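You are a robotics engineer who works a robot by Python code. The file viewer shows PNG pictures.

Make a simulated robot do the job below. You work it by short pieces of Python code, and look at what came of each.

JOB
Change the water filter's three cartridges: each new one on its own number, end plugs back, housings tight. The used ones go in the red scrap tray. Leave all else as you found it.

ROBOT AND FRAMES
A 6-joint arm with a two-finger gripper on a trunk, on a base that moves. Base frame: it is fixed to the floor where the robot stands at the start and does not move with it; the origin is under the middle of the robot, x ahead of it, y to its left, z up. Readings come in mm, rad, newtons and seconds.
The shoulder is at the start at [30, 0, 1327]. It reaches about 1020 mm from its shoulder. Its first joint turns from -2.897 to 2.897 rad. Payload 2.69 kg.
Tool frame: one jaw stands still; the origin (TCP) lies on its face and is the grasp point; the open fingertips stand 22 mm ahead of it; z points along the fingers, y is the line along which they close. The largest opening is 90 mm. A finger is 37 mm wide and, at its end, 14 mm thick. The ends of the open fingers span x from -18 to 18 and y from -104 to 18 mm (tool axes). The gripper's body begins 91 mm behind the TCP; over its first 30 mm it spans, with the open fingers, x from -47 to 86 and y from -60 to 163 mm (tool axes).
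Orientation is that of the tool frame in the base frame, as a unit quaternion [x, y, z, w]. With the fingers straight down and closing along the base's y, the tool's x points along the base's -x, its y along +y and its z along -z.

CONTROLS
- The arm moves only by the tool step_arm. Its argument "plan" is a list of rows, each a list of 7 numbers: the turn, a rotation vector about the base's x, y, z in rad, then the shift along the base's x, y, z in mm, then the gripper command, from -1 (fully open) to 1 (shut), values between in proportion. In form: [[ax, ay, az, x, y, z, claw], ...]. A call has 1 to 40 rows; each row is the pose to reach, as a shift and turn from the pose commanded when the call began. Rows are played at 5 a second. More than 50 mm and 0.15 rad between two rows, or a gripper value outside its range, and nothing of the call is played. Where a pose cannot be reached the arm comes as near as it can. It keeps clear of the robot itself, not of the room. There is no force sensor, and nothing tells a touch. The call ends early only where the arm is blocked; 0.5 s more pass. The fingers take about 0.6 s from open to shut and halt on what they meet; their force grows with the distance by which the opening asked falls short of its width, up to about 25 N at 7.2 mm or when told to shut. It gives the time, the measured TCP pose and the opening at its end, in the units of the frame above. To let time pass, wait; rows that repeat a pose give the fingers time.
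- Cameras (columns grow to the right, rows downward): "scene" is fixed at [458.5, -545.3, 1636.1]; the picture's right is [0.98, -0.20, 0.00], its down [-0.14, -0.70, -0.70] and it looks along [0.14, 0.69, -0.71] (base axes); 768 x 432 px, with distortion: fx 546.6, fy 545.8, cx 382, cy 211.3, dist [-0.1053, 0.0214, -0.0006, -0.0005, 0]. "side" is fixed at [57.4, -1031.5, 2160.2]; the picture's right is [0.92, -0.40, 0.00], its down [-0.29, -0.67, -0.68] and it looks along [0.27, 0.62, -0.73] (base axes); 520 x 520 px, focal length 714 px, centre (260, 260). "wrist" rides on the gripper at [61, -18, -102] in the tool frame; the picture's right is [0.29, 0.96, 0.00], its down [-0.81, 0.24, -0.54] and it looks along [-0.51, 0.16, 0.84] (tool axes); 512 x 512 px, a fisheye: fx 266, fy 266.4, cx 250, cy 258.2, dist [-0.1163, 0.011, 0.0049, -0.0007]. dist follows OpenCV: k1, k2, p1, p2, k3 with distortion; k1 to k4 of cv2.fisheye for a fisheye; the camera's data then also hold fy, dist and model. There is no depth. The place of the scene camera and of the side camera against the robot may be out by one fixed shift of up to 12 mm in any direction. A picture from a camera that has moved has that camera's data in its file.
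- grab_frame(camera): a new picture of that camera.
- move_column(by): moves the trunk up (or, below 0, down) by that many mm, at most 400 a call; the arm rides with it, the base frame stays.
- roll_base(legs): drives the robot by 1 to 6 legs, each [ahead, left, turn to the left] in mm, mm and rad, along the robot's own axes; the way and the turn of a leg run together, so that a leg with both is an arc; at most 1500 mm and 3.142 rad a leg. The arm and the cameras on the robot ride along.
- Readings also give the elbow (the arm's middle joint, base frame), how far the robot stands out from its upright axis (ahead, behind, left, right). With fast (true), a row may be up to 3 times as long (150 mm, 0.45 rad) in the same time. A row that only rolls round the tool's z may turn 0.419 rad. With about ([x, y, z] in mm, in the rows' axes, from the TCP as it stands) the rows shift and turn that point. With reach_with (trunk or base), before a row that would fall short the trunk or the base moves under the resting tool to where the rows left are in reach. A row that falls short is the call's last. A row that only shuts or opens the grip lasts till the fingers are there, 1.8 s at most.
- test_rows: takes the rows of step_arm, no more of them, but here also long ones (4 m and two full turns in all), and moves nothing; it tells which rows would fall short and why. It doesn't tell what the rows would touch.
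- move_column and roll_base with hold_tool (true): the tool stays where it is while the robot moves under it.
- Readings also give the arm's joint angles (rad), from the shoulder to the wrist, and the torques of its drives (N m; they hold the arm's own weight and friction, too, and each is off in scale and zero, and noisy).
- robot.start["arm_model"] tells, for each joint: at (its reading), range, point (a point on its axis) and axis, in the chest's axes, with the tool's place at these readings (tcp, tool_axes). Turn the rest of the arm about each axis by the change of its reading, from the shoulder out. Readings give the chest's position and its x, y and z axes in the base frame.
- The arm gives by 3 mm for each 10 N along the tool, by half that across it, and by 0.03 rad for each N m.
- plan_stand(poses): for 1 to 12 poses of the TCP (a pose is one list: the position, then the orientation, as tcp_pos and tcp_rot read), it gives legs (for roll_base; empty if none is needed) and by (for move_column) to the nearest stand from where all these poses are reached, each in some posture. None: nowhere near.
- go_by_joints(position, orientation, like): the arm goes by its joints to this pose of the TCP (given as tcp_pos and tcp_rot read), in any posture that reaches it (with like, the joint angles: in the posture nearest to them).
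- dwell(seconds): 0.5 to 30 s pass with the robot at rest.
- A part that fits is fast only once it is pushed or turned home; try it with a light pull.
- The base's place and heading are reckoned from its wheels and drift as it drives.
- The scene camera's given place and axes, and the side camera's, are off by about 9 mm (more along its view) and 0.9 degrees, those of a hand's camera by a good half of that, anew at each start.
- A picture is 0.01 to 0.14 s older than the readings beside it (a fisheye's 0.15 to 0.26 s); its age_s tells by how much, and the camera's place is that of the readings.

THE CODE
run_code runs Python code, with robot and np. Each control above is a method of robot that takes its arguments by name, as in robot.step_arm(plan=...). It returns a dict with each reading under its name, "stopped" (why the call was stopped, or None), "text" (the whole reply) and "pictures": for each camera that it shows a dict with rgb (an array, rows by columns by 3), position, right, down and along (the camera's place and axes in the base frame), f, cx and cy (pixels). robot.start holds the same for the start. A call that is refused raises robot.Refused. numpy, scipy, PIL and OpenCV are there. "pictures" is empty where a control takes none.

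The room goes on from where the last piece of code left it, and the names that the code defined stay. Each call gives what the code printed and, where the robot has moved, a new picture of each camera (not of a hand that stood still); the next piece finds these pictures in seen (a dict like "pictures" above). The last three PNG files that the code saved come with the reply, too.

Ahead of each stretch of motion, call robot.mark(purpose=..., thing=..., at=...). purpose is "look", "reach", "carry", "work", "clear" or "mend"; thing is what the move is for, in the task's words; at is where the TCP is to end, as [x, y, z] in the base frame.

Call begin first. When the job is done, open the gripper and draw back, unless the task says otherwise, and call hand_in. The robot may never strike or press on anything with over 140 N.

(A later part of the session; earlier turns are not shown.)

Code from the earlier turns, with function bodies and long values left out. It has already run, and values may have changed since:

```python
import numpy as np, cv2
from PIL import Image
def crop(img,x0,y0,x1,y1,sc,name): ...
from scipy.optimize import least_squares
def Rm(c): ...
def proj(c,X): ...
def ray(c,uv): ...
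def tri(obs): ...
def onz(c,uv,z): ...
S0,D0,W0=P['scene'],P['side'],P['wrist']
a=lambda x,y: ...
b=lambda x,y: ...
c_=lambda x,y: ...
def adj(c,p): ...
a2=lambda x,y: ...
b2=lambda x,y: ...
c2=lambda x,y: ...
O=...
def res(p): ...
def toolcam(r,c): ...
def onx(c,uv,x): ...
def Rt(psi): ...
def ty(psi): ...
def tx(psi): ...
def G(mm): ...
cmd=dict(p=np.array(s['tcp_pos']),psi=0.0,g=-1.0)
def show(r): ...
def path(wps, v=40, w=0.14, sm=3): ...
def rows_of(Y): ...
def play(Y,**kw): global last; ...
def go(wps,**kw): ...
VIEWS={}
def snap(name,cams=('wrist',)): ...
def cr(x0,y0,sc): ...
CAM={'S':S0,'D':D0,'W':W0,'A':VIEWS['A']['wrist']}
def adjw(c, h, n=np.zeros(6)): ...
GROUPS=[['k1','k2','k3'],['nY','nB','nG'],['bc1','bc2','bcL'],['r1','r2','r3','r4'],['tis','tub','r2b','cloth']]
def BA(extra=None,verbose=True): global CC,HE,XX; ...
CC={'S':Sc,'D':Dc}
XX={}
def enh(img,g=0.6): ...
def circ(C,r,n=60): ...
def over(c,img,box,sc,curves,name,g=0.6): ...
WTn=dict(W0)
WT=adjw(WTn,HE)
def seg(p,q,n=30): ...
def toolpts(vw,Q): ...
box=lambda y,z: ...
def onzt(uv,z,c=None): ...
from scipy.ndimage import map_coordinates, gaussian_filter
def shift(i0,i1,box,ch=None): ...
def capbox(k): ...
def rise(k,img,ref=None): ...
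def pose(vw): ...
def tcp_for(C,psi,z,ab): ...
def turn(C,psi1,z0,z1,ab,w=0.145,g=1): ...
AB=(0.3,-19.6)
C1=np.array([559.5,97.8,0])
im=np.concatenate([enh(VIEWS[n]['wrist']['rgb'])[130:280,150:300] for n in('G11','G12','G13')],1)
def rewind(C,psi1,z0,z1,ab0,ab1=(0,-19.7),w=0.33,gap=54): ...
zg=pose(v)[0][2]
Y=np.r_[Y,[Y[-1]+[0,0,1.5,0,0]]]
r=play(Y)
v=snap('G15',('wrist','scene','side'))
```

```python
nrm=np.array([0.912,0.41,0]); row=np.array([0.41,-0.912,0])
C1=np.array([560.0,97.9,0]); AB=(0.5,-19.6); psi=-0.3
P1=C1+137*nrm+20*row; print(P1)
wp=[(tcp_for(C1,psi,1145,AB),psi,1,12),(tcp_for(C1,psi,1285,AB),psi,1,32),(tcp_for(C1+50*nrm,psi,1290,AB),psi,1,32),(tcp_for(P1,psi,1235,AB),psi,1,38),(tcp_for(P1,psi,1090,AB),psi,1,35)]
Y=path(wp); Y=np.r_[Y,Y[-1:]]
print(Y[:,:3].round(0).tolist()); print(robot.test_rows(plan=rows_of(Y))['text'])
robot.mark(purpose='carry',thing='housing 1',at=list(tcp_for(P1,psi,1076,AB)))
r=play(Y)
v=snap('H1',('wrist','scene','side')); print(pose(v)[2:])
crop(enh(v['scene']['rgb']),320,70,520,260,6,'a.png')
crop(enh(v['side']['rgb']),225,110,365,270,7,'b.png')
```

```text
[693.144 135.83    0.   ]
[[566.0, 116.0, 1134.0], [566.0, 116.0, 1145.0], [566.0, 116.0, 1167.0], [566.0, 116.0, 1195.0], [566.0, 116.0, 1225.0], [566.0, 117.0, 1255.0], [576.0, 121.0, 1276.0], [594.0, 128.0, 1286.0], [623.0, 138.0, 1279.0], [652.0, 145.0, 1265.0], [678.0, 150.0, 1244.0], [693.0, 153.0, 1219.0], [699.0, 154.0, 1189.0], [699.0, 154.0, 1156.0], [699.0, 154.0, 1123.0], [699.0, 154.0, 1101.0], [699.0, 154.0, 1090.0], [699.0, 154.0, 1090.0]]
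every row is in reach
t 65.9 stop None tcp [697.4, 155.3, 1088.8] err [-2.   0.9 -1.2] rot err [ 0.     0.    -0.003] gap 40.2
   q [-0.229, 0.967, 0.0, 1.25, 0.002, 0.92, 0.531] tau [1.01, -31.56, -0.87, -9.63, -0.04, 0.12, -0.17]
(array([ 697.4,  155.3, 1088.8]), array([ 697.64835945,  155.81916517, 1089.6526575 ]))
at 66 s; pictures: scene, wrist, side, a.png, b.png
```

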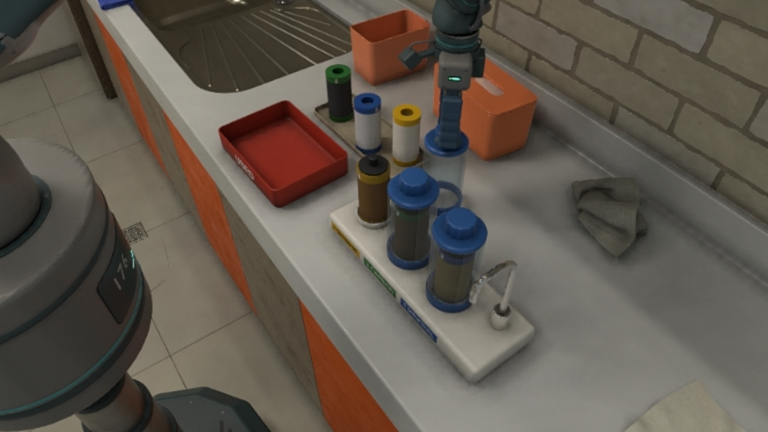

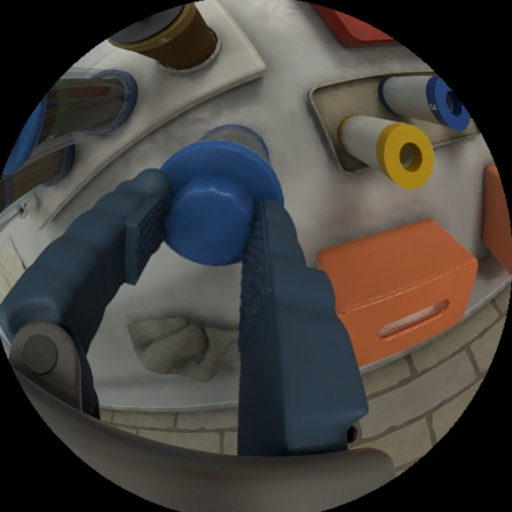

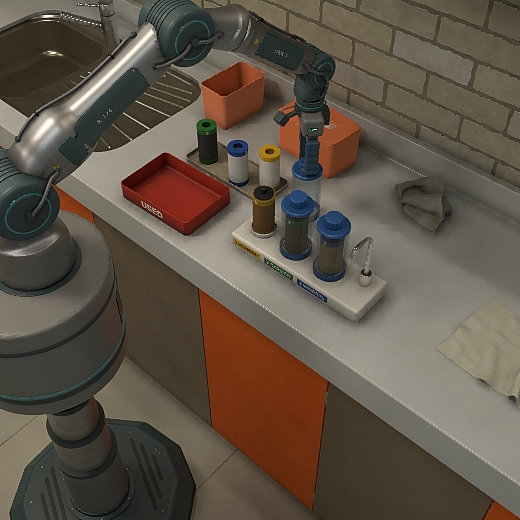

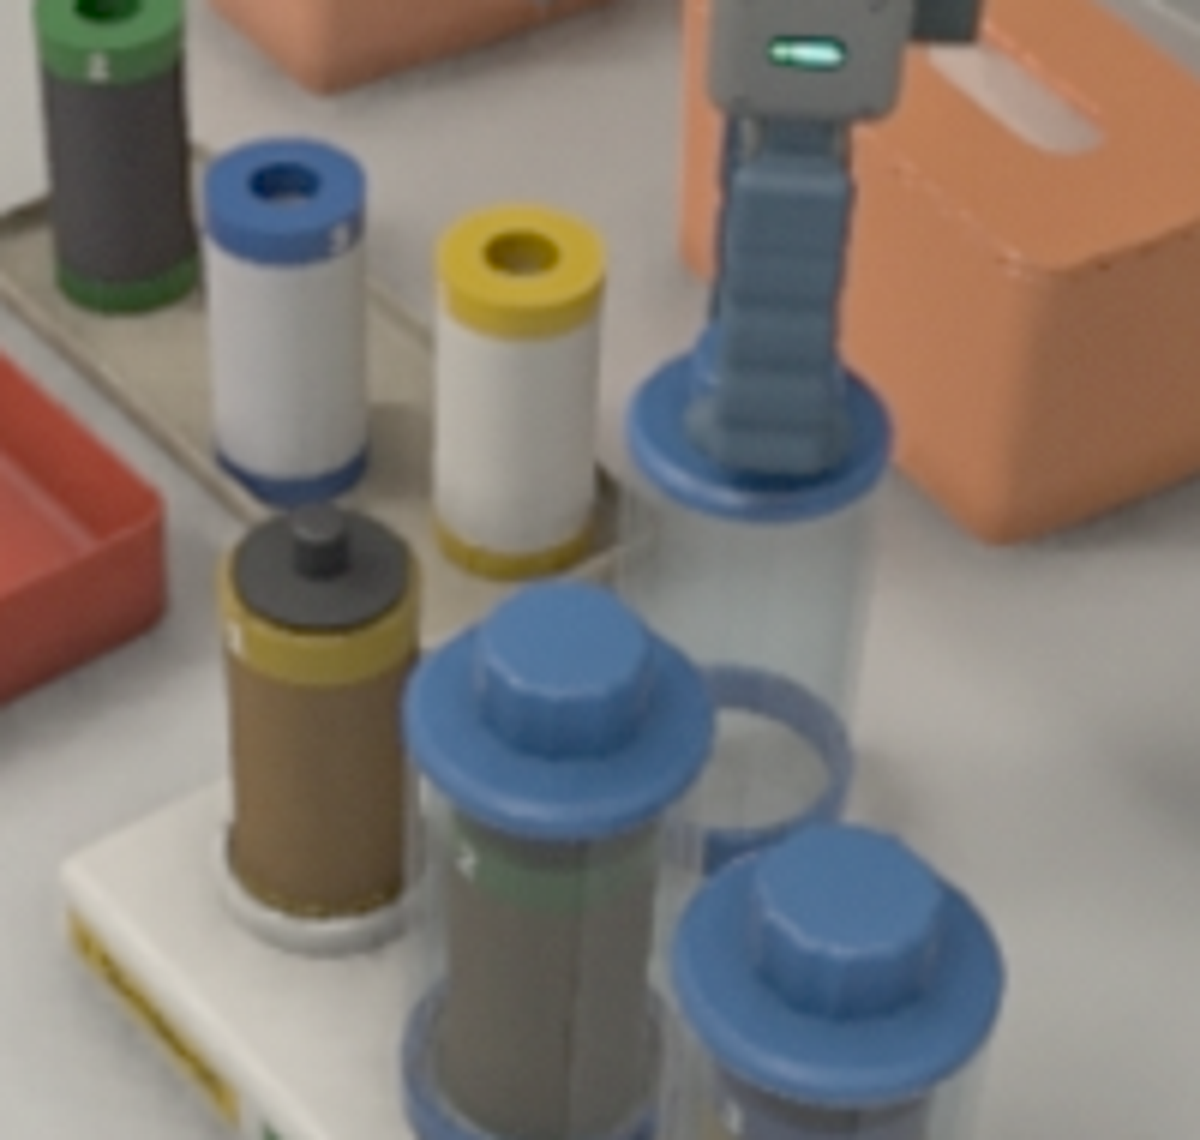

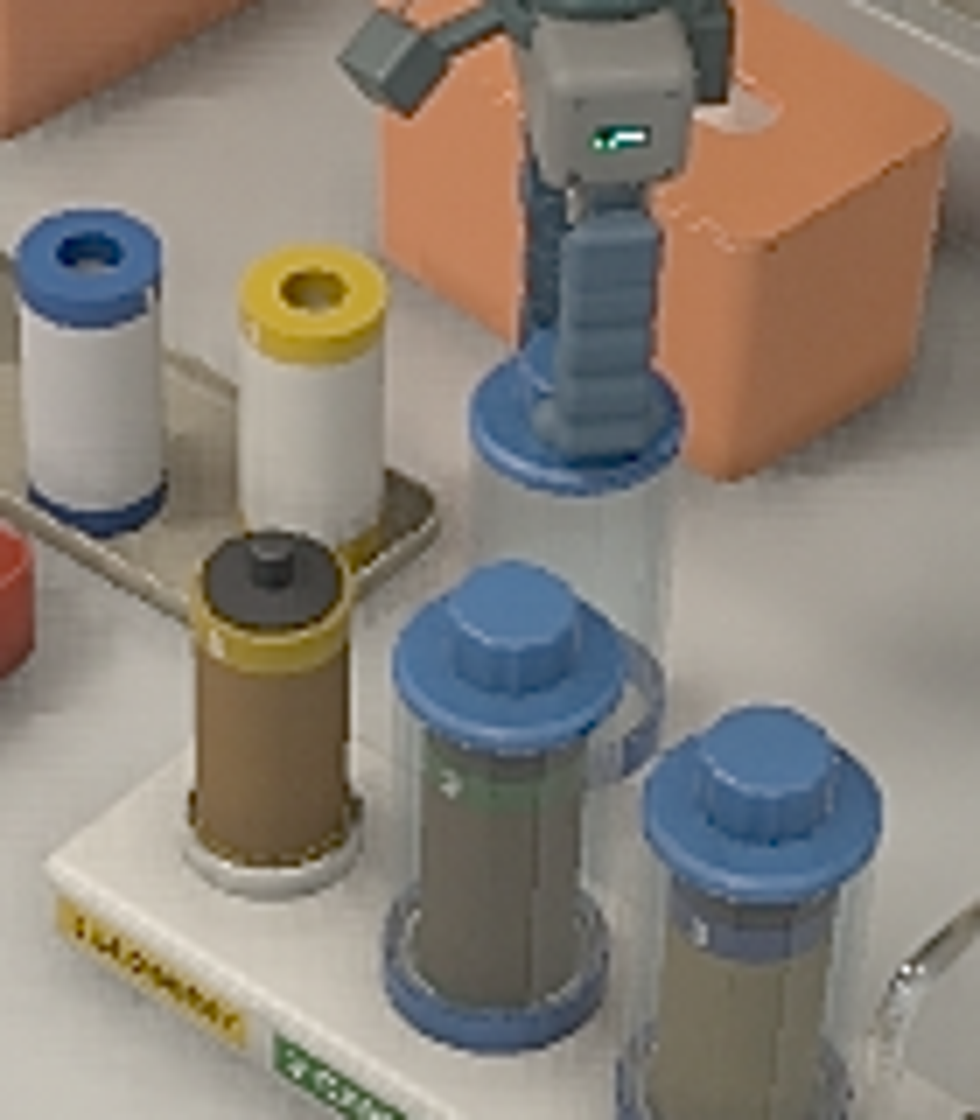

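```python
Y=path([(tcp_for(P1,psi,1075,AB),psi,1,6)],sm=2); Y=np.r_[Y,Y[-1:]]
r=play(Y)
v=snap('H2',('wrist','scene','side')); print(pose(v)[2:])
crop(enh(v['wrist']['rgb']),90,0,512,220,3.5,'a.png')
crop(enh(v['scene']['rgb']),345,140,405,240,13,'b.png')
crop(enh(VIEWS['G8']['wrist']['rgb']),250,30,512,380,4,'c.png')
```

```text
t 67.0 stop None tcp [698.4, 154.3, 1075.3] err [-1.  -0.1  0.3] rot err [ 0.     0.    -0.003] gap 40.2
   q [-0.225, 0.991, 0.0, 1.243, 0.002, 0.902, 0.527] tau [-0.57, -31.56, -0.63, -9.37, -0.07, 0.08, -0.06]
(array([ 698.4,  154.3, 1075.3]), array([ 698.912398  ,  153.13767604, 1075.33032619]))
at 67 s; pictures: scene, wrist, side, a.png, b.png, c.png
```

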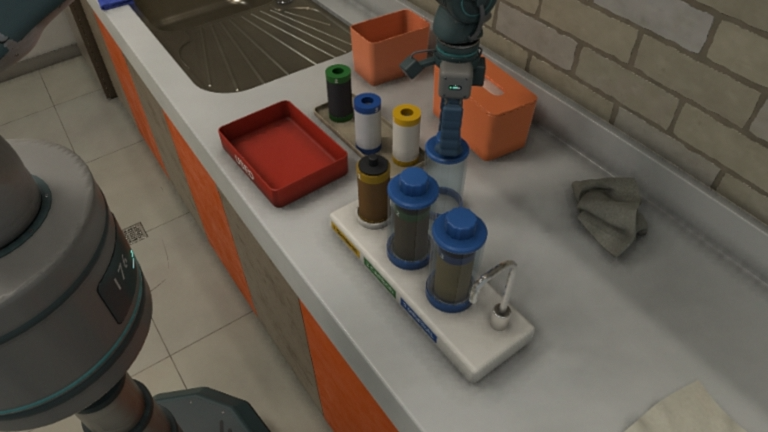

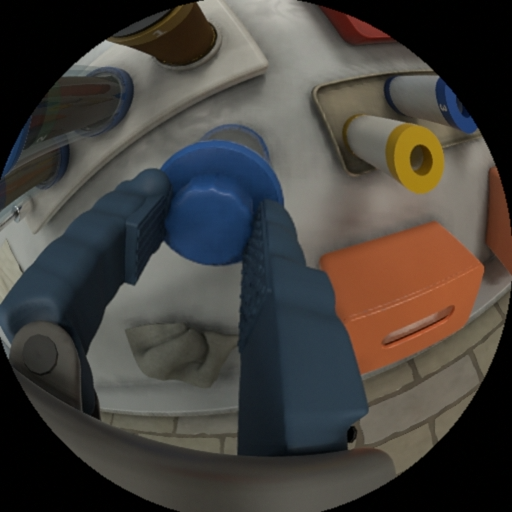

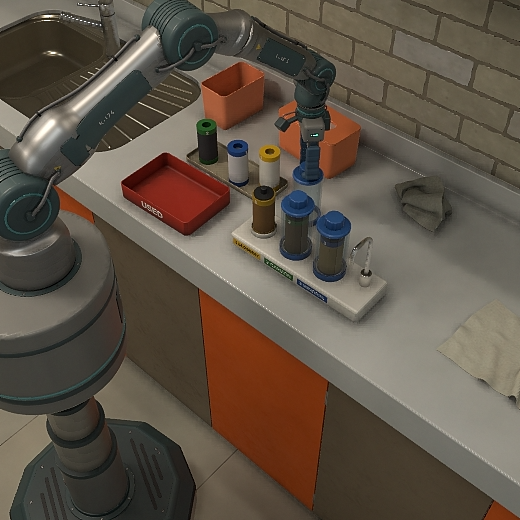

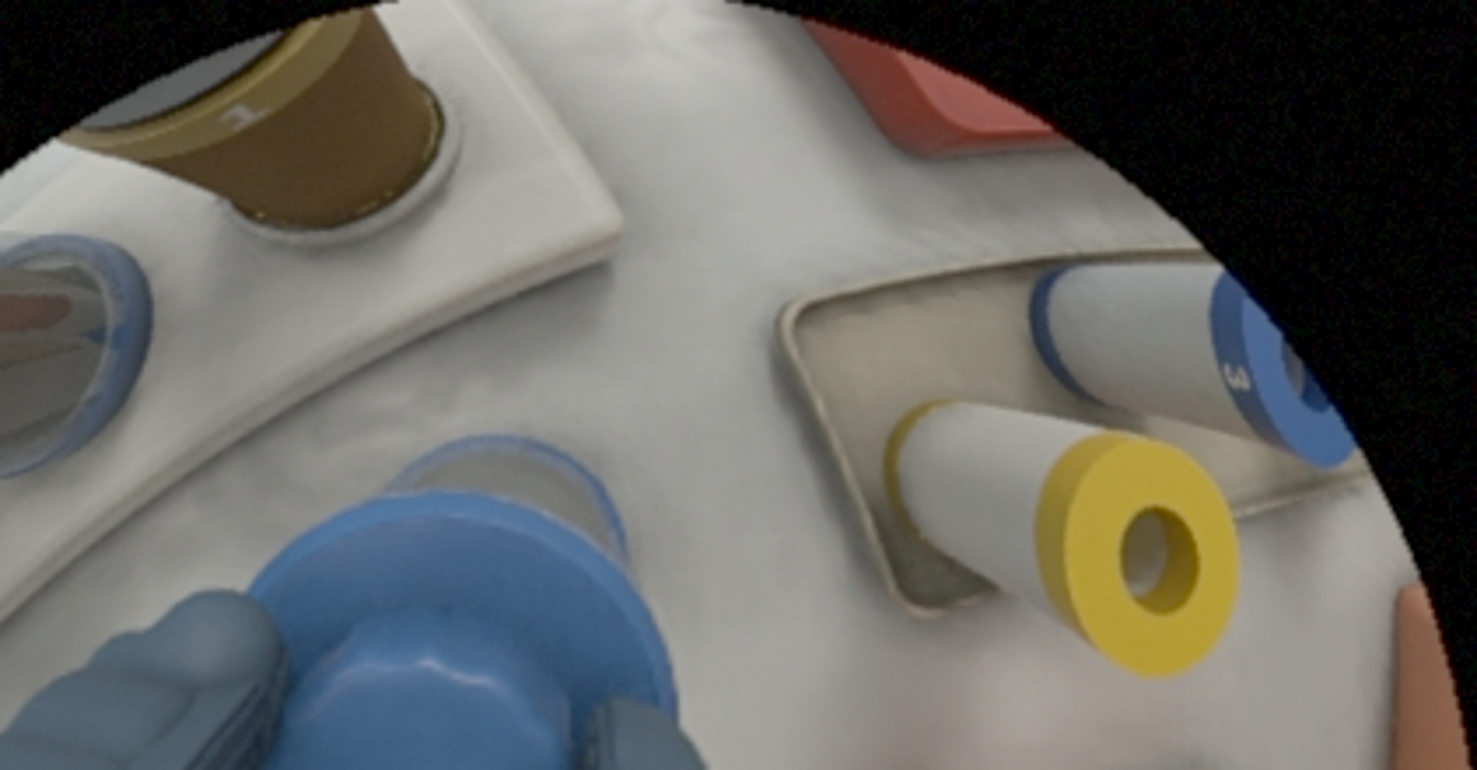

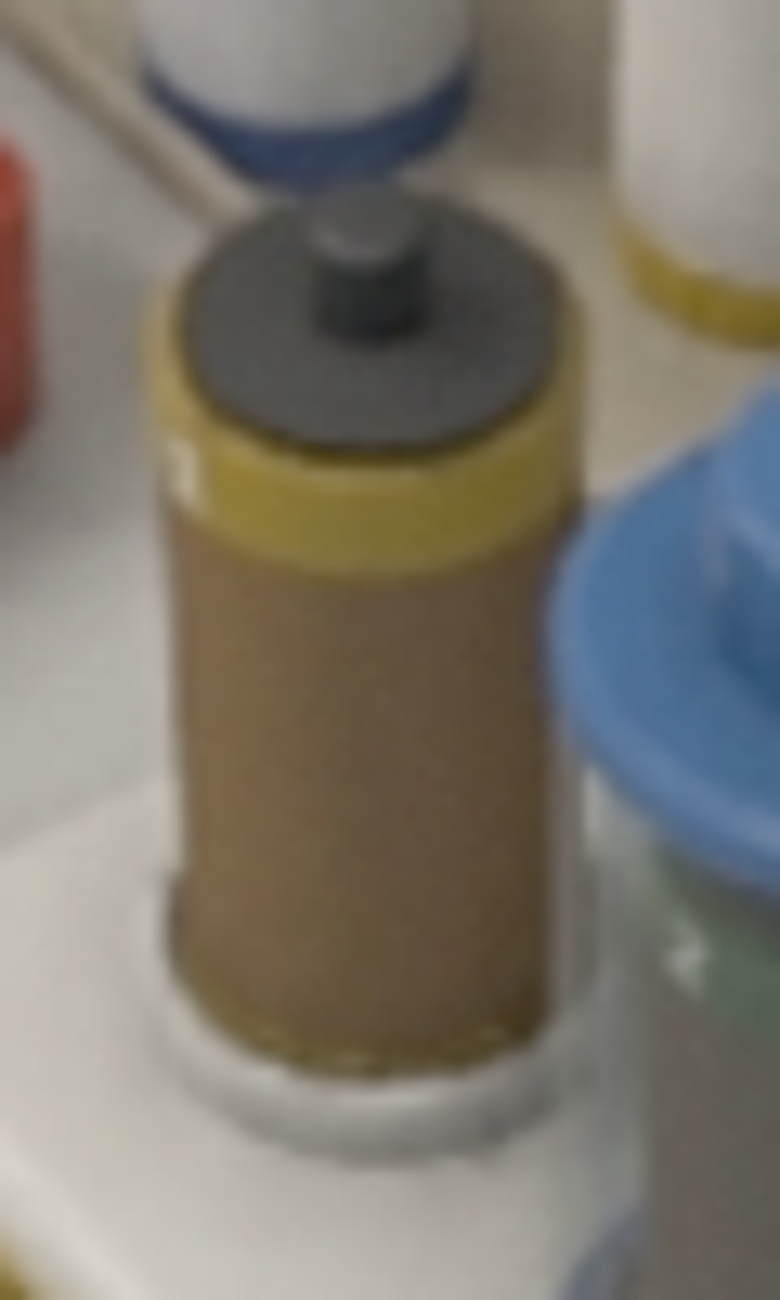

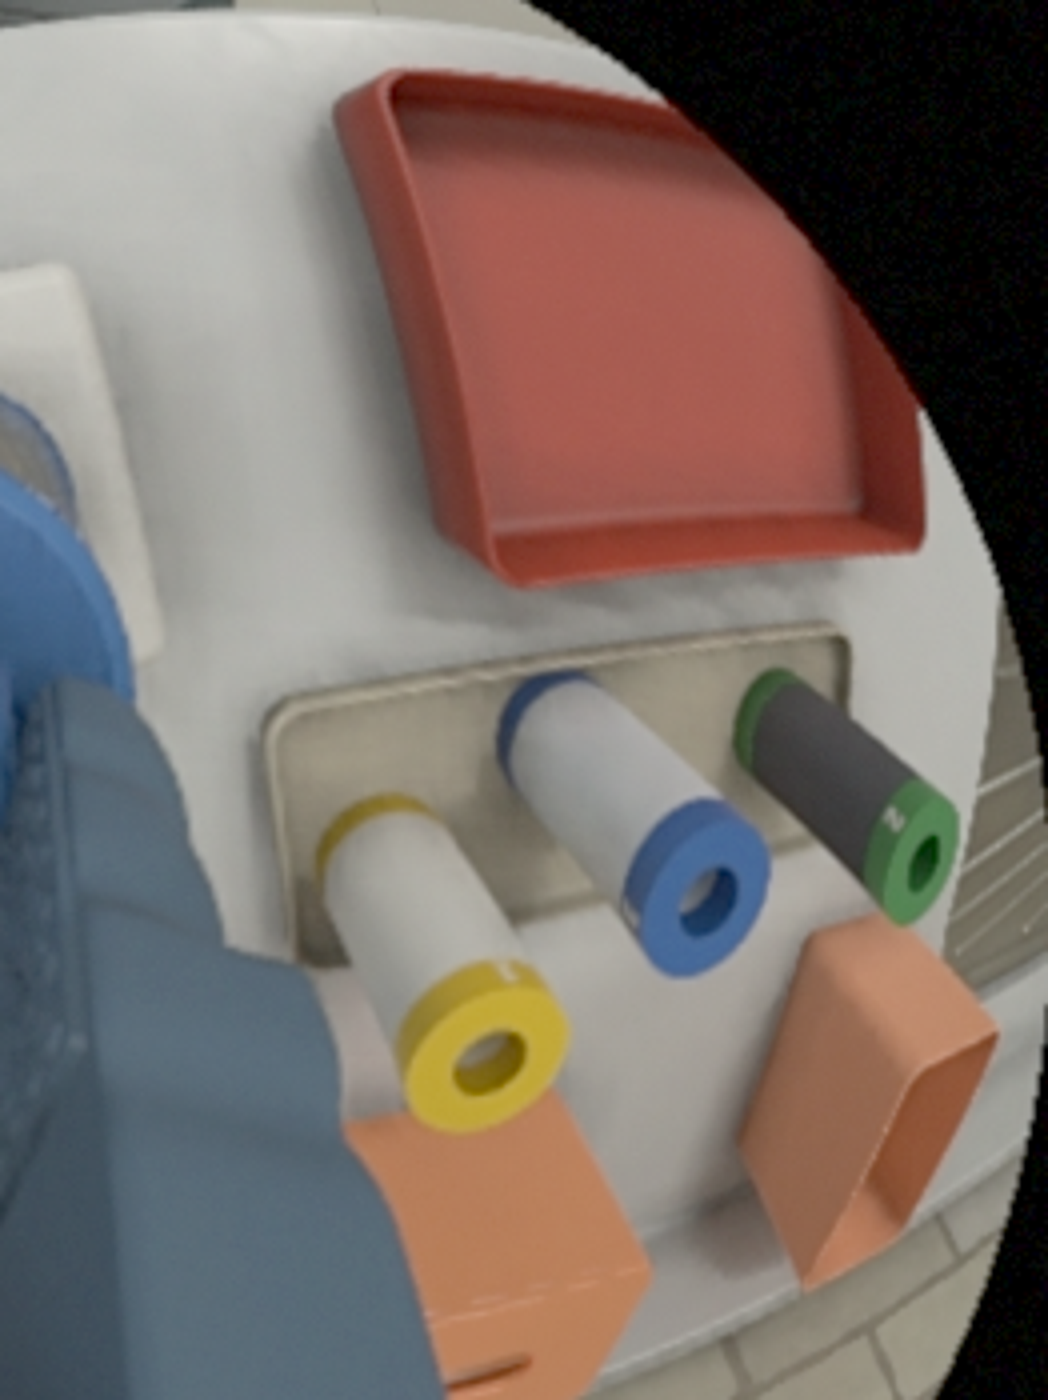

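```python
def samp(c,img,X):
    uv=proj(c,X.reshape(-1,3)); out=np.stack([map_coordinates(img[...,k].astype(float),[uv[:,1],uv[:,0]],order=1,mode='constant') for k in range(3)],1)
    return out.reshape(X.shape[:-1]+(3,))
def rect(c,img,C,half=35,res_=0.25):
    t=np.arange(-half,half,res_); xx,yy=np.meshgrid(t,-t)
    return samp(c,img,np.stack([C[0]+xx,C[1]+yy,C[2]+0*xx],-1))
def fitcirc(c,img,C,r0,win=3.5,n=48,fix=False,angs=None,iters=3):
    C=np.array(C,float); r=r0
    for it in range(iters):
        th=np.linspace(0,2*np.pi,n,endpoint=False) if angs is None else np.array(angs); rr=np.arange(r-win,r+win,0.1)
        X=np.stack([C[0]+np.outer(np.cos(th),rr),C[1]+np.outer(np.sin(th),rr),C[2]+np.zeros((len(th),len(rr)))],-1)
        I=samp(c,img,X); I=gaussian_filter(I,(0,5,0),mode='nearest'); g=np.linalg.norm(np.gradient(I,axis=1),axis=2)
        k=g.argmax(1); ok=(k>2)&(k<len(rr)-3)&(I.min(1).max(1)>8)
        Pn=X[np.arange(len(th)),k,:2][ok]
        if len(Pn)<8: return None
        so=least_squares(lambda p:np.r_[np.linalg.norm(Pn-p[:2],axis=1)-p[2],(p[2]-r0)*(20 if fix else 0)],[C[0],C[1],r],loss='cauchy',f_scale=0.25)
        C[:2]=so.x[:2]; r=so.x[2]; win=max(2,win*.7)
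    return C,r,np.median(abs(so.fun)),len(Pn)
def wcam(vw):
    # wrist camera with the averaged pose reading
    p,R,_,_=pose(vw); c=dict(vw['wrist']); c['position']=p+R@WTn['position']
    for k in('right','down','along'): c[k]=R@WTn[k]
    return c
tiles=[]; FOUND={}
for vn in('G2','G3','G5','G8','G10','G12','G13','G15','H1','H2'):
    c=adjw(wcam(VIEWS[vn]),HE); rowi=[]
    for n in('nY','nB','nG'):
        o=fitcirc(c,c['rgb'],XX[n],10,win=5.5)
        T=rect(c,c['rgb'],XX[n],res_=0.5).astype(np.uint8).copy()
        if o:
            cv2.circle(T,(int(round((o[0][0]-XX[n][0]+35)*2*16)),int(round((35-o[0][1]+XX[n][1])*2*16))),int(o[1]*32),(255,0,0),1,cv2.LINE_AA,4)
            print(vn,n,o[0].round(1),round(o[1],1),round(o[2],2),o[3]); FOUND[vn,n]=(tuple(proj(c,o[0])[0]),o)
        rowi.append(T)
    tiles.append(np.concatenate(rowi,0))
Image.fromarray(enh(np.concatenate(tiles,1))).save('a.png')
```

```text
G2 nY [ 652.2  282.6 1020.1] 12.5 0.1 33
G3 nY [ 655.6  283.4 1020.1] 12.0 0.15 48
G3 nB [ 589.6  332.  1020. ] 7.9 0.6 48
G3 nG [ 552.3  448.7 1020. ] 11.6 0.77 47
G5 nY [ 655.   280.7 1020.1] 12.5 0.12 30
G5 nB [ 587.6  333.9 1020. ] 12.2 0.12 48
G8 nY [ 659.7  281.5 1020.1] 12.3 0.16 48
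G8 nB [ 592.9  335.1 1020. ] 12.2 0.19 48
G8 nG [ 551.1  455.1 1020. ] 12.0 0.2 48
G10 nY [ 653.3  282.8 1020.1] 12.5 0.15 35
G10 nB [ 585.6  336.8 1020. ] 12.3 0.22 48
G12 nY [ 657.   280.  1020.1] 12.3 0.1 48
G12 nB [ 589.8  332.9 1020. ] 12.4 0.12 48
G13 nY [ 654.1  279.2 1020.1] 12.3 0.14 42
G13 nB [ 587.3  332.3 1020. ] 12.2 0.2 48
G15 nY [ 660.6  281.6 1020.1] 12.2 0.14 48
G15 nB [ 593.7  335.8 1020. ] 12.3 0.18 48
G15 nG [ 552.3  456.2 1020. ] 12.1 0.21 48
H1 nY [ 659.7  281.1 1020.1] 12.4 0.03 48
H1 nB [ 592.5  335.  1020. ] 12.5 0.11 39
H2 nY [ 659.4  280.3 1020.1] 12.4 0.09 48
H2 nB [ 592.3  334.  1020. ] 12.4 0.09 23
at 67 s; pictures: a.png
```

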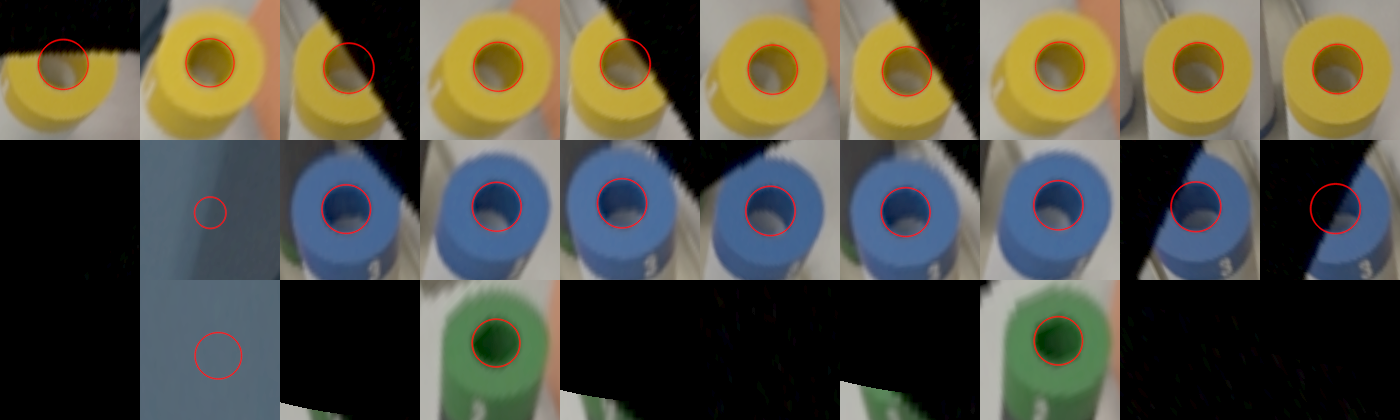

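```python
good=[k for k in FOUND if k not in(('G3','nB'),('G3','nG'))]
for vn,n in good:
    CAM[vn]=wcam(VIEWS[vn]); O[n][vn]=FOUND[vn,n][0]
for vn in('A','B'): CAM[vn]=wcam(VIEWS[vn])
# caps 2 and 3 after the unit's small slide
XX['kc2']=XX['k2']+[-1.8,-.4,-24.5]; XX['kc3']=XX['k3']+[-1,0,-24.5]; O['kc2']={}; O['kc3']={}
tiles=[]
for vn in('G3','G5','G6','G10','G11','G12','G13','G14'):
    CAM[vn]=wcam(VIEWS[vn]); c=adjw(CAM[vn],HE); rowi=[]
    for n in('kc2','kc3'):
        o=fitcirc(c,c['rgb'],XX[n],37.5,win=6,n=72)
        T=rect(c,c['rgb'],XX[n],half=50,res_=0.5).astype(np.uint8).copy()
        if o:
            cv2.circle(T,(int(round((o[0][0]-XX[n][0]+50)*32)),int(round((50-o[0][1]+XX[n][1])*32))),int(o[1]*32),(255,0,0),1,cv2.LINE_AA,4)
            print(vn,n,o[0].round(1),round(o[1],1),round(o[2],2),o[3]); FOUND[vn,n]=(tuple(proj(c,o[0])[0]),o)
        rowi.append(T)
    tiles.append(np.concatenate(rowi,0))
Image.fromarray(enh(np.concatenate(tiles,1))).save('a.png')
for k,c in(('S',CC['S']),('D',CC['D'])):
    img=VIEWS['H2']['scene' if k=='S' else 'side']['rgb']
    for n in('nY','nB','nG'):
        o=fitcirc(c,img,XX[n],12.3,win=4); print(k,n,o, proj(c,o[0])[0]-O[n][k])
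```

```text
G3 kc2 [ 603.     5.8 1087.9] 42.4 0.95 62
G5 kc2 [ 598.9    5.8 1087.9] 38.0 0.24 72
G5 kc3 [ 641.2  -87.  1087.9] 37.7 0.46 56
G6 kc2 [ 599.7    5.5 1087.9] 38.0 0.7 72
G6 kc3 [ 642.3  -87.3 1087.9] 37.6 0.4 72
G10 kc2 [ 598.     6.1 1087.9] 38.0 0.25 72
G10 kc3 [ 641.9  -87.4 1087.9] 39.1 1.05 61
G11 kc2 [ 600.1    4.5 1087.9] 38.4 0.59 72
G11 kc3 [ 641.7  -83.6 1087.9] 38.1 0.98 72
G12 kc2 [ 604.7    5.3 1087.9] 37.4 0.51 72
G12 kc3 [ 645.2  -81.2 1087.9] 38.2 1.01 72
G13 kc2 [ 599.4    5.6 1087.9] 37.9 0.24 72
G13 kc3 [ 641.6  -86.4 1087.9] 37.4 0.46 63
G14 kc2 [ 599.     4.5 1087.9] 38.4 0.59 71
G14 kc3 [ 641.8  -87.5 1087.9] 37.3 0.45 72
S nY (array([ 655.92209117,  279.71935943, 1020.07298941]), np.float64(11.832391602719307), np.float64(0.23489952672385606), 48) [-0.04116544  0.04412317]
S nB (array([ 589.5646304,  333.9355964, 1020.0416281]), np.float64(11.06879856552716), np.float64(0.29112158944155375), 48) [-0.08458371 -0.18286825]
S nG (array([ 548.34471511,  451.86927153, 1020.03028658]), np.float64(11.896364378187329), np.float64(0.2855168922492428), 48) [-0.09307717 -0.05332349]
D nY (array([ 655.7979756 ,  279.87415755, 1020.07298941]), np.float64(11.939809273113937), np.float64(0.299844299590486), 48) [-0.1366629  0.0691466]
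D nB (array([ 589.68695737,  332.65922163, 1020.0416281 ]), np.float64(12.188362061475436), np.float64(0.39156611299877575), 48) [-0.0343915   0.17452314]
D nG (array([ 548.35659523,  450.50273705, 1020.03028658]), np.float64(11.857689373462437), np.float64(0.22572308484443937), 48) [-0.13958883  0.1432378 ]
at 67 s; pictures: a.png
```

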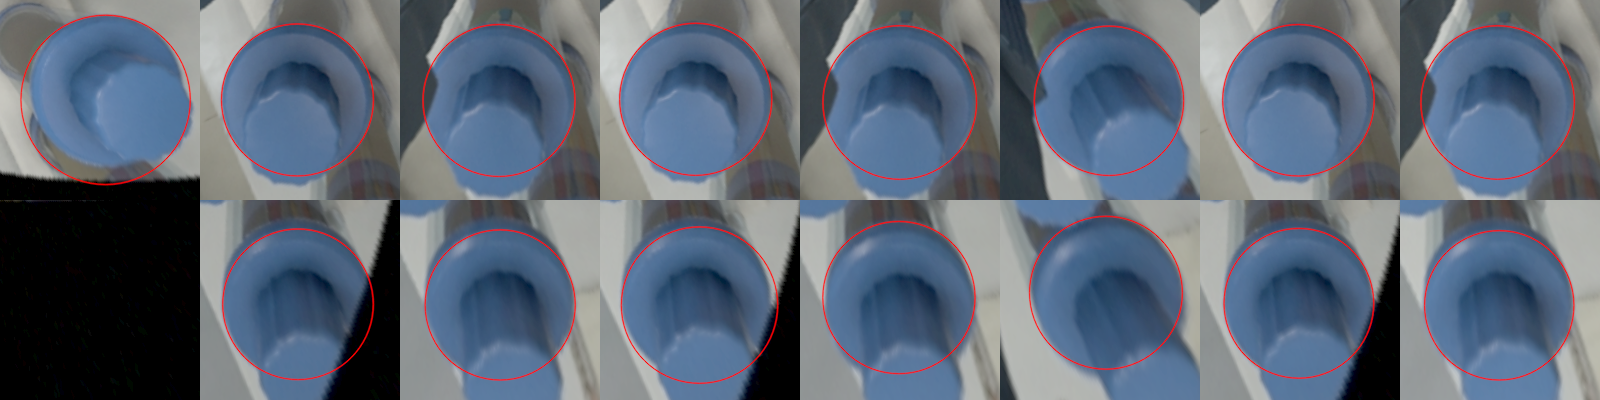

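```python
O.pop('kc3')
for vn in('G5','G6','G10','G11','G12','G13','G14'): O['kc2'][vn]=FOUND[vn,'kc2'][0]
RISE=dict(G5=2.25,G6=2.25,G8=3.3,G11=4.5,G12=5.25,G13=6.8,G14=6.8)
XX['kc1']=np.array([560,97.9,1087.9]); O['kc1']={}; DZ={}
tiles=[]
for vn,dz in RISE.items():
    c=adjw(CAM[vn],HE); C=XX['kc1']+[0,0,dz]; ps=VIEWS[vn]['cmd']['psi']
    a0=np.arctan2(*tx(ps)[1::-1]); angs=np.r_[a0+np.linspace(-1.0,1.0,30),a0+np.pi+np.linspace(-.55,.55,16)]
    o=fitcirc(c,c['rgb'],C,37.7,win=4,angs=angs)
    T=rect(c,c['rgb'],C,half=50,res_=0.5).astype(np.uint8).copy()
    cv2.circle(T,(int(round((o[0][0]-C[0]+50)*32)),int(round((50-o[0][1]+C[1])*32))),int(o[1]*32),(255,0,0),1,cv2.LINE_AA,4); tiles.append(T)
    print(vn,o); O['kc1'][vn]=tuple(proj(c,o[0])[0]); DZ['kc1',vn]=dz
Image.fromarray(enh(np.concatenate(tiles,1))).save('a.png')
LAG={'A','B','G2','G3'}
def BA(verbose=True,show=None):
    global CC,XX,HE,WT
    names=list(O); wk=[k for k in CAM if k not in('S','D')]; n0=18+6*len(wk)
    def cs_(p):
        cs={'S':adj(S0,p[:6]),'D':adj(D0,p[6:12])}
        for i,k in enumerate(wk): cs[k]=adjw(CAM[k],p[12:18],p[18+6*i:24+6*i])
        return cs
    X0=np.array([XX[n] if n in XX else tri([(CC.get(k,CAM[k]),uv) for k,uv in O[n].items()])[0] for n in names])
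    by={k:[(i,n) for i,n in enumerate(names) if k in O[n]] for k in CAM}
    pre={k:(np.array([i for i,n in l]),np.array([O[n][k] for i,n in l]),np.array([[0,0,DZ.get((n,k),0)] for i,n in l]),np.array([[0.35 if n[0]=='n' else 1.0 if n[:2]=='kc' else 0.6 if n[0] in'kps' else 1.2] for i,n in l])) for k,l in by.items() if l}
    sig=np.r_[[9]*3,[.015]*3,[9]*3,[.015]*3,[4]*3,[.006]*3,np.concatenate([[1.5,1.5,1.5,.002,.002,.02] if k in LAG else [.7,.7,.7,.0015,.0015,.002] for k in wk])]
    def res(p):
        cs=cs_(p); Xa=p[n0:].reshape(-1,3); X=dict(zip(names,Xa)); r=[]
        for k,(ii,uv,dz,sg) in pre.items(): r.append(((proj(cs[k],Xa[ii]+dz)-uv)/sg).ravel())
        r.append(p[:n0]/sig)
        for g in GROUPS:
            z=np.array([X[n][2] for n in g]); r.append((z-z.mean())/(0.3 if g[0][0] in'kn' else 1.5))
        r.append((X['k1']+X['k3']-2*X['k2'])/0.7)
        r.append([(X['kc1'][2]-X['k1'][2]+24.5)/1.5,(np.linalg.norm(X['kc1']-X['kc2'])-np.linalg.norm(X['k1']-X['k2']))/.5])
        return np.concatenate(r)
    so=least_squares(res,np.r_[np.zeros(n0),X0.ravel()],loss='soft_l1',f_scale=2,x_scale='jac',max_nfev=25)
    CC=cs_(so.x); XX.update(zip(names,so.x[n0:].reshape(-1,3))); HE=so.x[12:18]; WT=adjw(WTn,HE)
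    sd=np.sqrt(np.diag(np.linalg.inv(so.jac.T@so.jac)))
    print('cost',round(so.cost,1),'HE',HE.round(4),'sd',sd[12:18].round(4),'cam in tool',WT['position'].round(1))
    if verbose:
        for k,x in zip(['S','D','HE']+wk,so.x[:n0].reshape(-1,6)): print(k,x.round(4))
    for i,n in enumerate(names):
        if show is None or n in show: print(n,XX[n].round(1),sd[n0+3*i:n0+3*i+3].round(1),'max res',max(abs(proj(CC[k],XX[n]+[0,0,DZ.get((n,k),0)])[0]-uv).max() for k,uv in O[n].items()).round(1))
GROUPS.append(['kc1','kc2'])
CAM.pop('G3') if 'G3' not in O['nY'] else None
BA()
```

```text
G5 (array([ 556.13411099,   97.13791626, 1090.15      ]), np.float64(37.81208599575337), np.float64(0.17364487487408553), 46)
G6 (array([ 556.89485542,   95.76302879, 1090.15      ]), np.float64(37.936705212024044), np.float64(0.14006500875044026), 46)
G8 (array([ 562.60116037,   99.10268463, 1091.2       ]), np.float64(38.01797986780789), np.float64(0.09741849669484992), 46)
G11 (array([ 556.68578751,   95.26249259, 1092.4       ]), np.float64(38.195336267834456), np.float64(0.1571942641763684), 46)
G12 (array([ 561.51498852,   96.08219436, 1093.15      ]), np.float64(38.07335676652655), np.float64(0.21190772278638548), 46)
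G13 (array([ 556.04365953,   96.44694525, 1094.7       ]), np.float64(38.01350397764997), np.float64(0.1623389260056598), 46)
G14 (array([ 555.80021574,   95.11459213, 1094.7       ]), np.float64(38.19758143494458), np.float64(0.1497555579884633), 46)
cost 28.7 HE [ 1.5644  2.7027  3.6376 -0.0059 -0.0053 -0.0027] sd [0.4551 2.2285 3.413  0.0022 0.0019 0.0023] cam in tool [  57.1  -15.7 -100.8]
S [-5.7519  0.9184 -0.4332 -0.0122  0.0137  0.0044]
D [ 0.2805 -1.9266  6.9832  0.0023  0.0023 -0.0018]
HE [ 1.5644  2.7027  3.6376 -0.0059 -0.0053 -0.0027]
W [-0.0606  0.1777 -0.2355 -0.0002  0.0002  0.0004]
A [ 0.9608 -1.0918  0.5326 -0.0007 -0.0004 -0.0017]
B [-0.9571 -0.3614  0.8852  0.0002  0.0005  0.0005]
G2 [ 0.8111 -0.5696  0.0036 -0.0002 -0.0003 -0.0361]
G3 [ 0.189   0.1051  0.2426  0.0001 -0.0001 -0.005 ]
G5 [-0.3927  0.1817  0.0047  0.0003  0.0005  0.0017]
G8 [-0.2783 -0.1709  0.0085 -0.0001  0.0003  0.0005]
G10 [ 0.639  -0.4758 -0.8467 -0.0012 -0.0005 -0.0008]
G12 [ 0.836  -0.0479  0.2282  0.0006 -0.0011 -0.0044]
G13 [-0.2785  0.5685  0.5216  0.0011  0.0002  0.0004]
G15 [-0.5341 -0.2015 -0.5019 -0.0009  0.0006  0.0012]
H1 [-0.1956 -0.116  -0.139  -0.0002  0.0001  0.0003]
H2 [ 0.0524  0.2686  0.1923  0.0003 -0.     -0.0001]
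G6 [-0.1071 -0.157   0.3073 -0.0002  0.0001  0.    ]
G11 [-0.1771  0.1797  0.0208  0.0001  0.0001 -0.0003]
G14 [ 0.4491  0.2231 -0.0604  0.0001 -0.0003  0.0001]
k1 [ 562.4   98.9 1110.1] [0.8 0.9 4.1] max res 0.8
k2 [ 603.1    7.3 1110.1] [0.9 0.9 4.1] max res 0.9
k3 [ 644.2  -84.1 1110.1] [1.2 1.1 4.1] max res 0.4
nY [ 657.   280.5 1018.2] [0.6 0.9 4.2] max res 0.2
nB [ 590.2  334.  1018.3] [0.7 1.2 4.2] max res 0.2
nG [ 549.2  453.4 1018.2] [1.1 1.8 4.2] max res 0.2
bc1 [ 639.9 -219.2  939. ] [2.3 2.6 5.2] max res 0.4
bc2 [ 747.5 -170.1  939. ] [2.1 2.  4.9] max res 0.5
bcL [486.9 121.1 938.9] [1.6 2.9 5.1] max res 0.4
tis [819.3 245.6 899.3] [4.  5.9 7. ] max res 0.6
tub [641.4 562.5 899.3] [3.3 8.7 7. ] max res 0.3
tubT [ 642.6  557.8 1016.7] [ 4.1 11.7  8.1] max res 2.1
r1 [289.  399.5 947.5] [2.1 3.7 4.9] max res 0.3
r2 [390.8 195.2 946.8] [2. 4. 5.] max res 1.5
r3 [536.8 266.4 947. ] [1.5 2.7 4.9] max res 0.5
r4 [433.8 474.2 947.5] [2.7 6.3 5.1] max res 1.2
r2b [391.8 198.6 899.4] [2.  6.2 6.9] max res 0.9
tr1 [701.7 262.1 916.5] [2.5 4.2 7.1] max res 0.8
kc2 [ 601.6    7.3 1086.7] [0.5 0.7 4.2] max res 0.5
kc1 [ 559.    97.9 1086.7] [0.4 0.4 4.1] max res 0.8
at 67 s; pictures: a.png
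```

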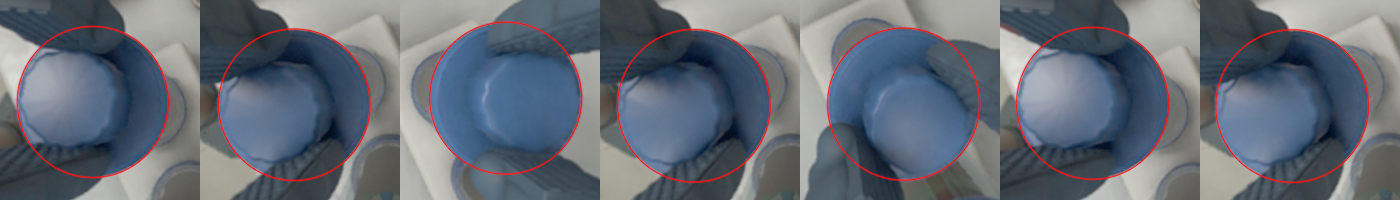

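```python
h=cr(0,140,3.5)
for w_ in(11,12,13,14): print(w_,onx(WT,h(392,277),w_),onx(WT,h(392,480),-w_),onx(WT,h(470,160),w_),onx(WT,h(466,315),-w_))
f=cr(345,140,13)
def zon(c,uv,C):
    d=ray(c,uv); p=np.array(c['position']); t=np.dot(np.array(C[:2])-p[:2],d[:2])/np.dot(d[:2],d[:2]); return (p+t*d).round(1)
C1=np.array([559.0,97.9,0]); C2=np.array([601.6,7.3,0]); C3=np.array([643.8,-83.6,0])
print('plug top',zon(CC['S'],f(366,225),C1),'disc',zon(CC['S'],f(370,315),C1))
PARK={1:dict(p=cmd['p'].copy(),psi=cmd['psi'],AB=AB,C=P1.copy())}
PS=-1.15
def endslow(Y,n=1): return np.r_[Y,[Y[-1]]*n]
psi=cmd['psi']
Y0=np.array([np.r_[cmd['p'],psi,G(56)],np.r_[cmd['p']+3.5*ty(psi)+[0,0,2],psi,G(56)]])
sv=dict(cmd); cmd.update(p=Y0[-1,:3],g=G(56))
Y=path([(cmd['p']+[0,0,35],psi,G(58),25),(np.array([650,140,1140]),-0.85,G(64)),(tcp_for(C1,PS,1135,(0,-31)),PS,G(68)),(tcp_for(C1,PS,1112,(0,-31)),PS,G(68),20)])
cmd.update(sv); Y=endslow(np.r_[Y0,Y]); print(Y.round(2))
robot.mark(purpose='clear',thing='housing 1',at=list(cmd['p']+[0,0,35]))
play(Y[:4]) if False else None
robot.mark(purpose='reach',thing='used cartridge 1',at=list(tcp_for(C1,PS,1030,(0,-26))))
r=play(Y)
v=snap('I1',('wrist','scene','side')); print(pose(v)[2:])
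crop(enh(v['wrist']['rgb']),90,80,350,330,5,'a.png')
```

```text
11 [ 11.  -54.5 -23.7] [-11.  -51.7 -29.4] [ 11.  -60.5  11.6] [-11.  -57.    7.8]
12 [ 12.  -53.6 -25.4] [-12.  -52.2 -28.4] [ 12.  -59.6   9.2] [-12.  -57.6   9.4]
13 [ 13.  -52.8 -27.1] [-13.  -52.8 -27.3] [ 13.  -58.6   6.7] [-13.  -58.3  11. ]
14 [ 14.  -51.9 -28.8] [-14.  -53.3 -26.3] [ 14.  -57.6   4.3] [-14.  -58.9  12.6]
plug top [ 559.1   97.9 1076.8] disc [ 559.2   97.9 1062.4]
[[ 699.41  154.41 1075.     -0.3    -0.24]
 [ 700.45  157.75 1077.     -0.3    -0.24]
 [ 700.45  157.75 1084.98   -0.3    -0.25]
 [ 698.24  156.97 1097.88   -0.32   -0.28]
 [ 691.93  154.75 1113.04   -0.39   -0.31]
 [ 681.52  151.09 1122.5    -0.51   -0.34]
 [ 669.22  146.76 1129.33   -0.64   -0.37]
 [ 654.63  141.15 1134.84   -0.77   -0.4 ]
 [ 634.79  132.59 1137.32   -0.91   -0.44]
 [ 611.58  121.96 1135.66   -1.03   -0.48]
 [ 594.77  114.07 1126.65   -1.11   -0.5 ]
 [ 587.3   110.56 1118.39   -1.15   -0.51]
 [ 587.3   110.56 1112.     -1.15   -0.51]
 [ 587.3   110.56 1112.     -1.15   -0.51]]
t 70.6 stop None tcp [585.5, 111.4, 1111.4] err [-1.8  0.8 -0.6] rot err [-0.001 -0.002  0.002] gap 68.0
   q [-0.197, 0.698, 0.0, 1.742, -0.005, 0.7, 1.349] tau [0.21, -24.56, -1.09, -7.8, -0.16, 0.06, -0.07]
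(array([ 585.5,  111.4, 1111.4]), array([ 586.43135859,  111.90520546, 1112.11968628]))
at 71 s; pictures: scene, wrist, side, a.png
```

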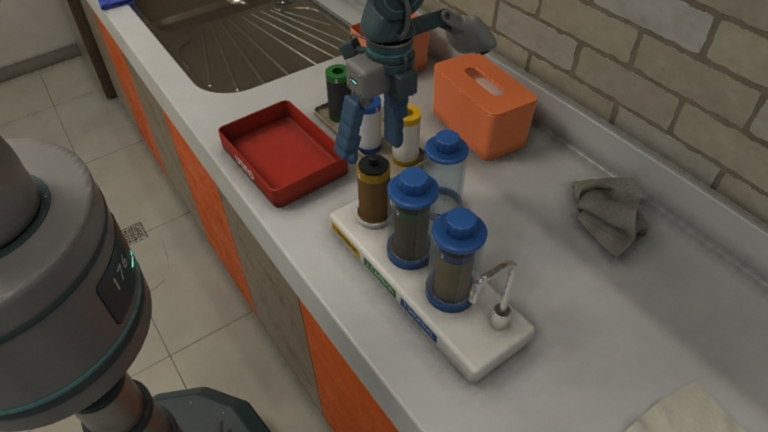

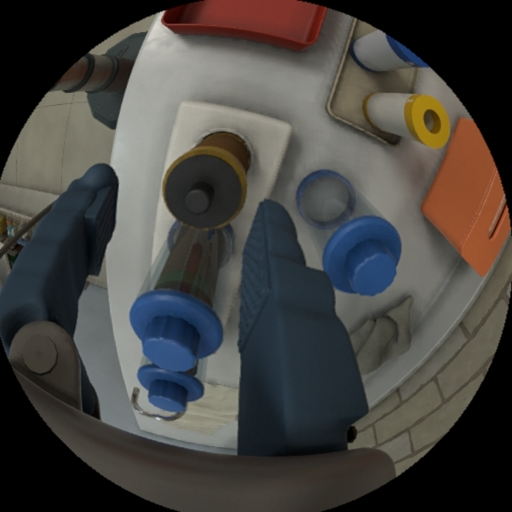

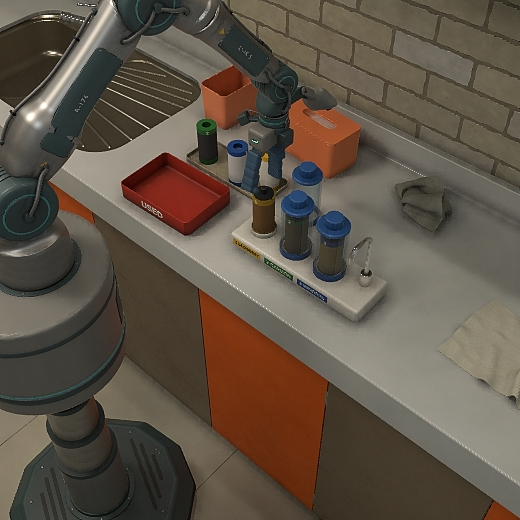

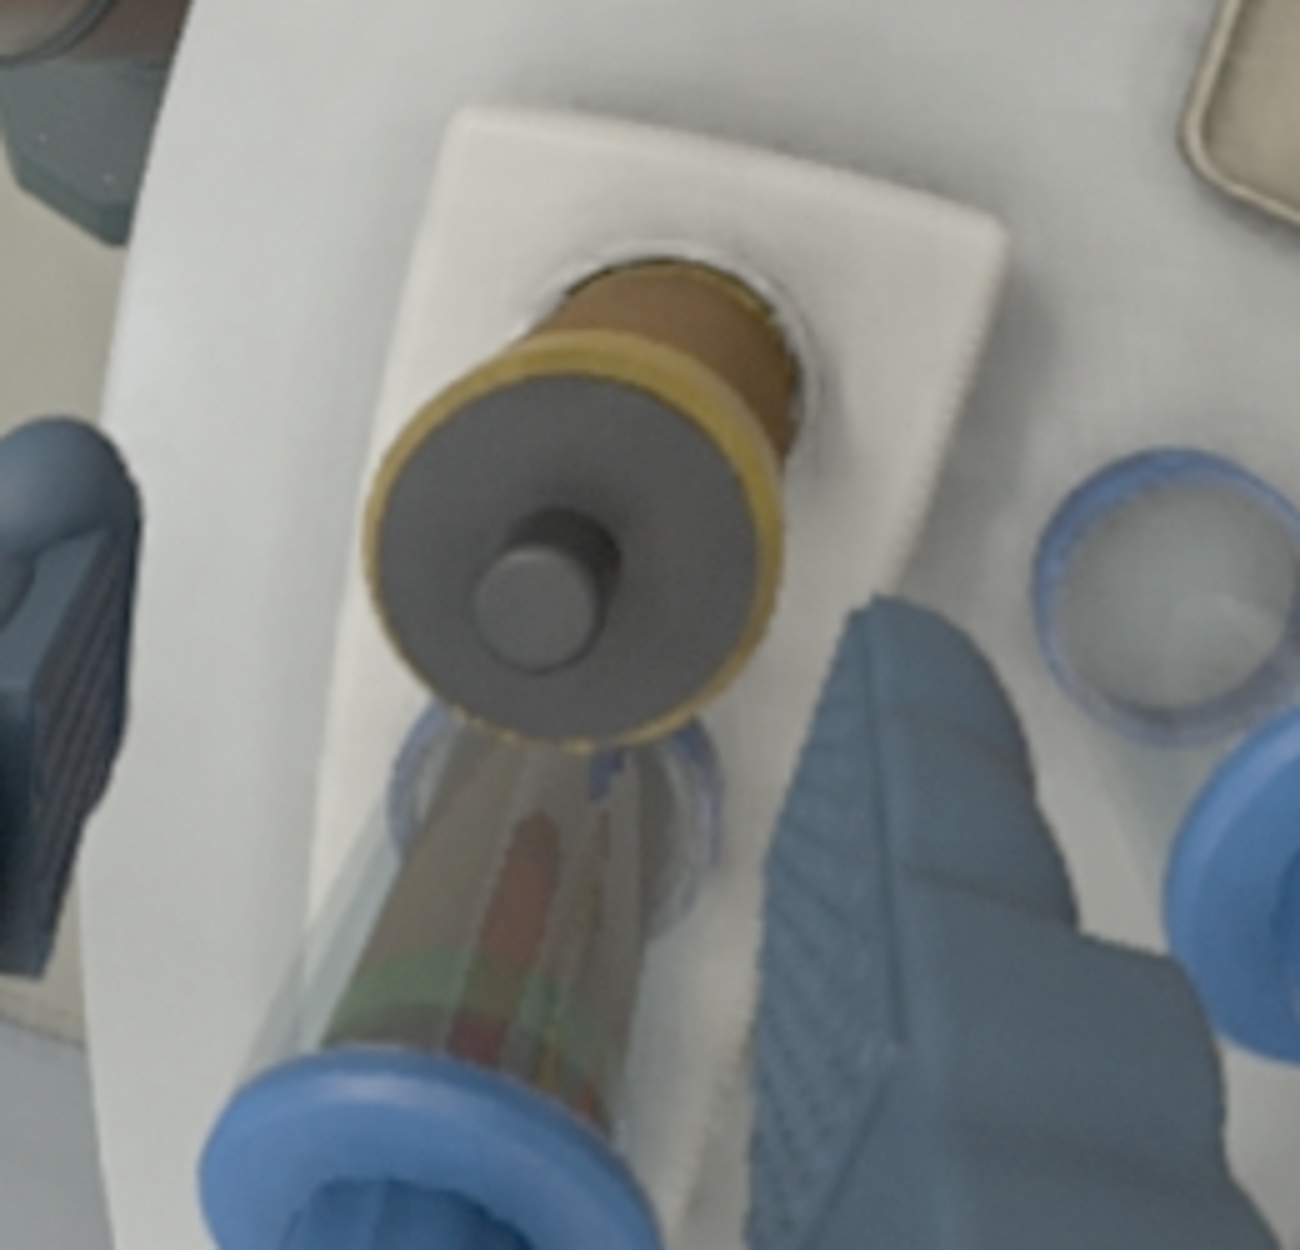

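```python
def WC(vw): return adjw(wcam(vw),HE)
c=WC(v); g=cr(90,80,5)
print(tri([(c,g(537,608)),(CC['S'],f(366,225))]),tri([(c,g(567,560)),(CC['S'],f(370,315))]))
o1=fitcirc(c,c['rgb'],[559,97.9,1062.4],23,win=2); print('disc',o1)
o2=fitcirc(c,c['rgb'],[559,97.9,1059.4],26,win=1.5,angs=np.radians(np.linspace(170,420,50))); print('top',o2)
o3=fitcirc(c,c['rgb'],[559,97.9,1076.8],7,win=2); print('knob',o3)
cv=[circ(o1[0],o1[1]),circ(o2[0],o2[1]),circ(o3[0],o3[1],20),circ([559,97.9,949],30),circ([559,97.9,949],27),circ([559,97.9,940],30)]
over(c,c['rgb'],(150,110,270,240),10,cv,'a.png')
over(CC['S'],v['scene']['rgb'],(345,140,405,240),13,cv,'b.png')
for n in('nY',):
    print(fitcirc(c,c['rgb'],XX[n],12.3),fitcirc(c,c['rgb'],XX[n],26,win=2))
c2_=WC(VIEWS['H2']); print(fitcirc(c2_,c2_['rgb'],XX['nY'],26,win=2))
cv=[circ(XX['nY'],26),circ(XX['nY']-[0,0,116],26),circ(XX['nY']-[0,0,14],26),circ(XX['nB'],26),circ(XX['nB']-[0,0,116],26)]
over(CC['S'],v['scene']['rgb'],(340,85,440,185),10,cv,'c.png')
```

```text
(array([ 559. ,   99.1, 1075.7]), [array([0.4, 0.4]), array([-0.2,  0. ])]) (array([ 559.2,  100.1, 1060.4]), [array([0.4, 0.4]), array([-0.2,  0. ])])
disc (array([ 557.70444386,   99.83457299, 1062.4       ]), np.float64(24.66628461657008), np.float64(0.12425081462493637), 48)
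top (array([ 558.39263949,  100.39928195, 1059.4       ]), np.float64(26.780018875306084), np.float64(0.1275900971866264), 50)
knob (array([ 558.22157482,   99.54400226, 1076.8       ]), np.float64(6.837344014362823), np.float64(0.09223015583641381), 48)
(array([ 657.34873311,  282.20610529, 1018.24494832]), np.float64(12.472021653231218), np.float64(0.10266005758164809), 48) (array([ 657.31836325,  281.95185244, 1018.24494832]), np.float64(27.181858939223382), np.float64(0.16213533895463073), 48)
(array([ 656.74218157,  279.73958405, 1018.24494832]), np.float64(27.118057731917844), np.float64(0.1057160905372676), 48)
at 71 s; pictures: a.png, b.png, c.png
```

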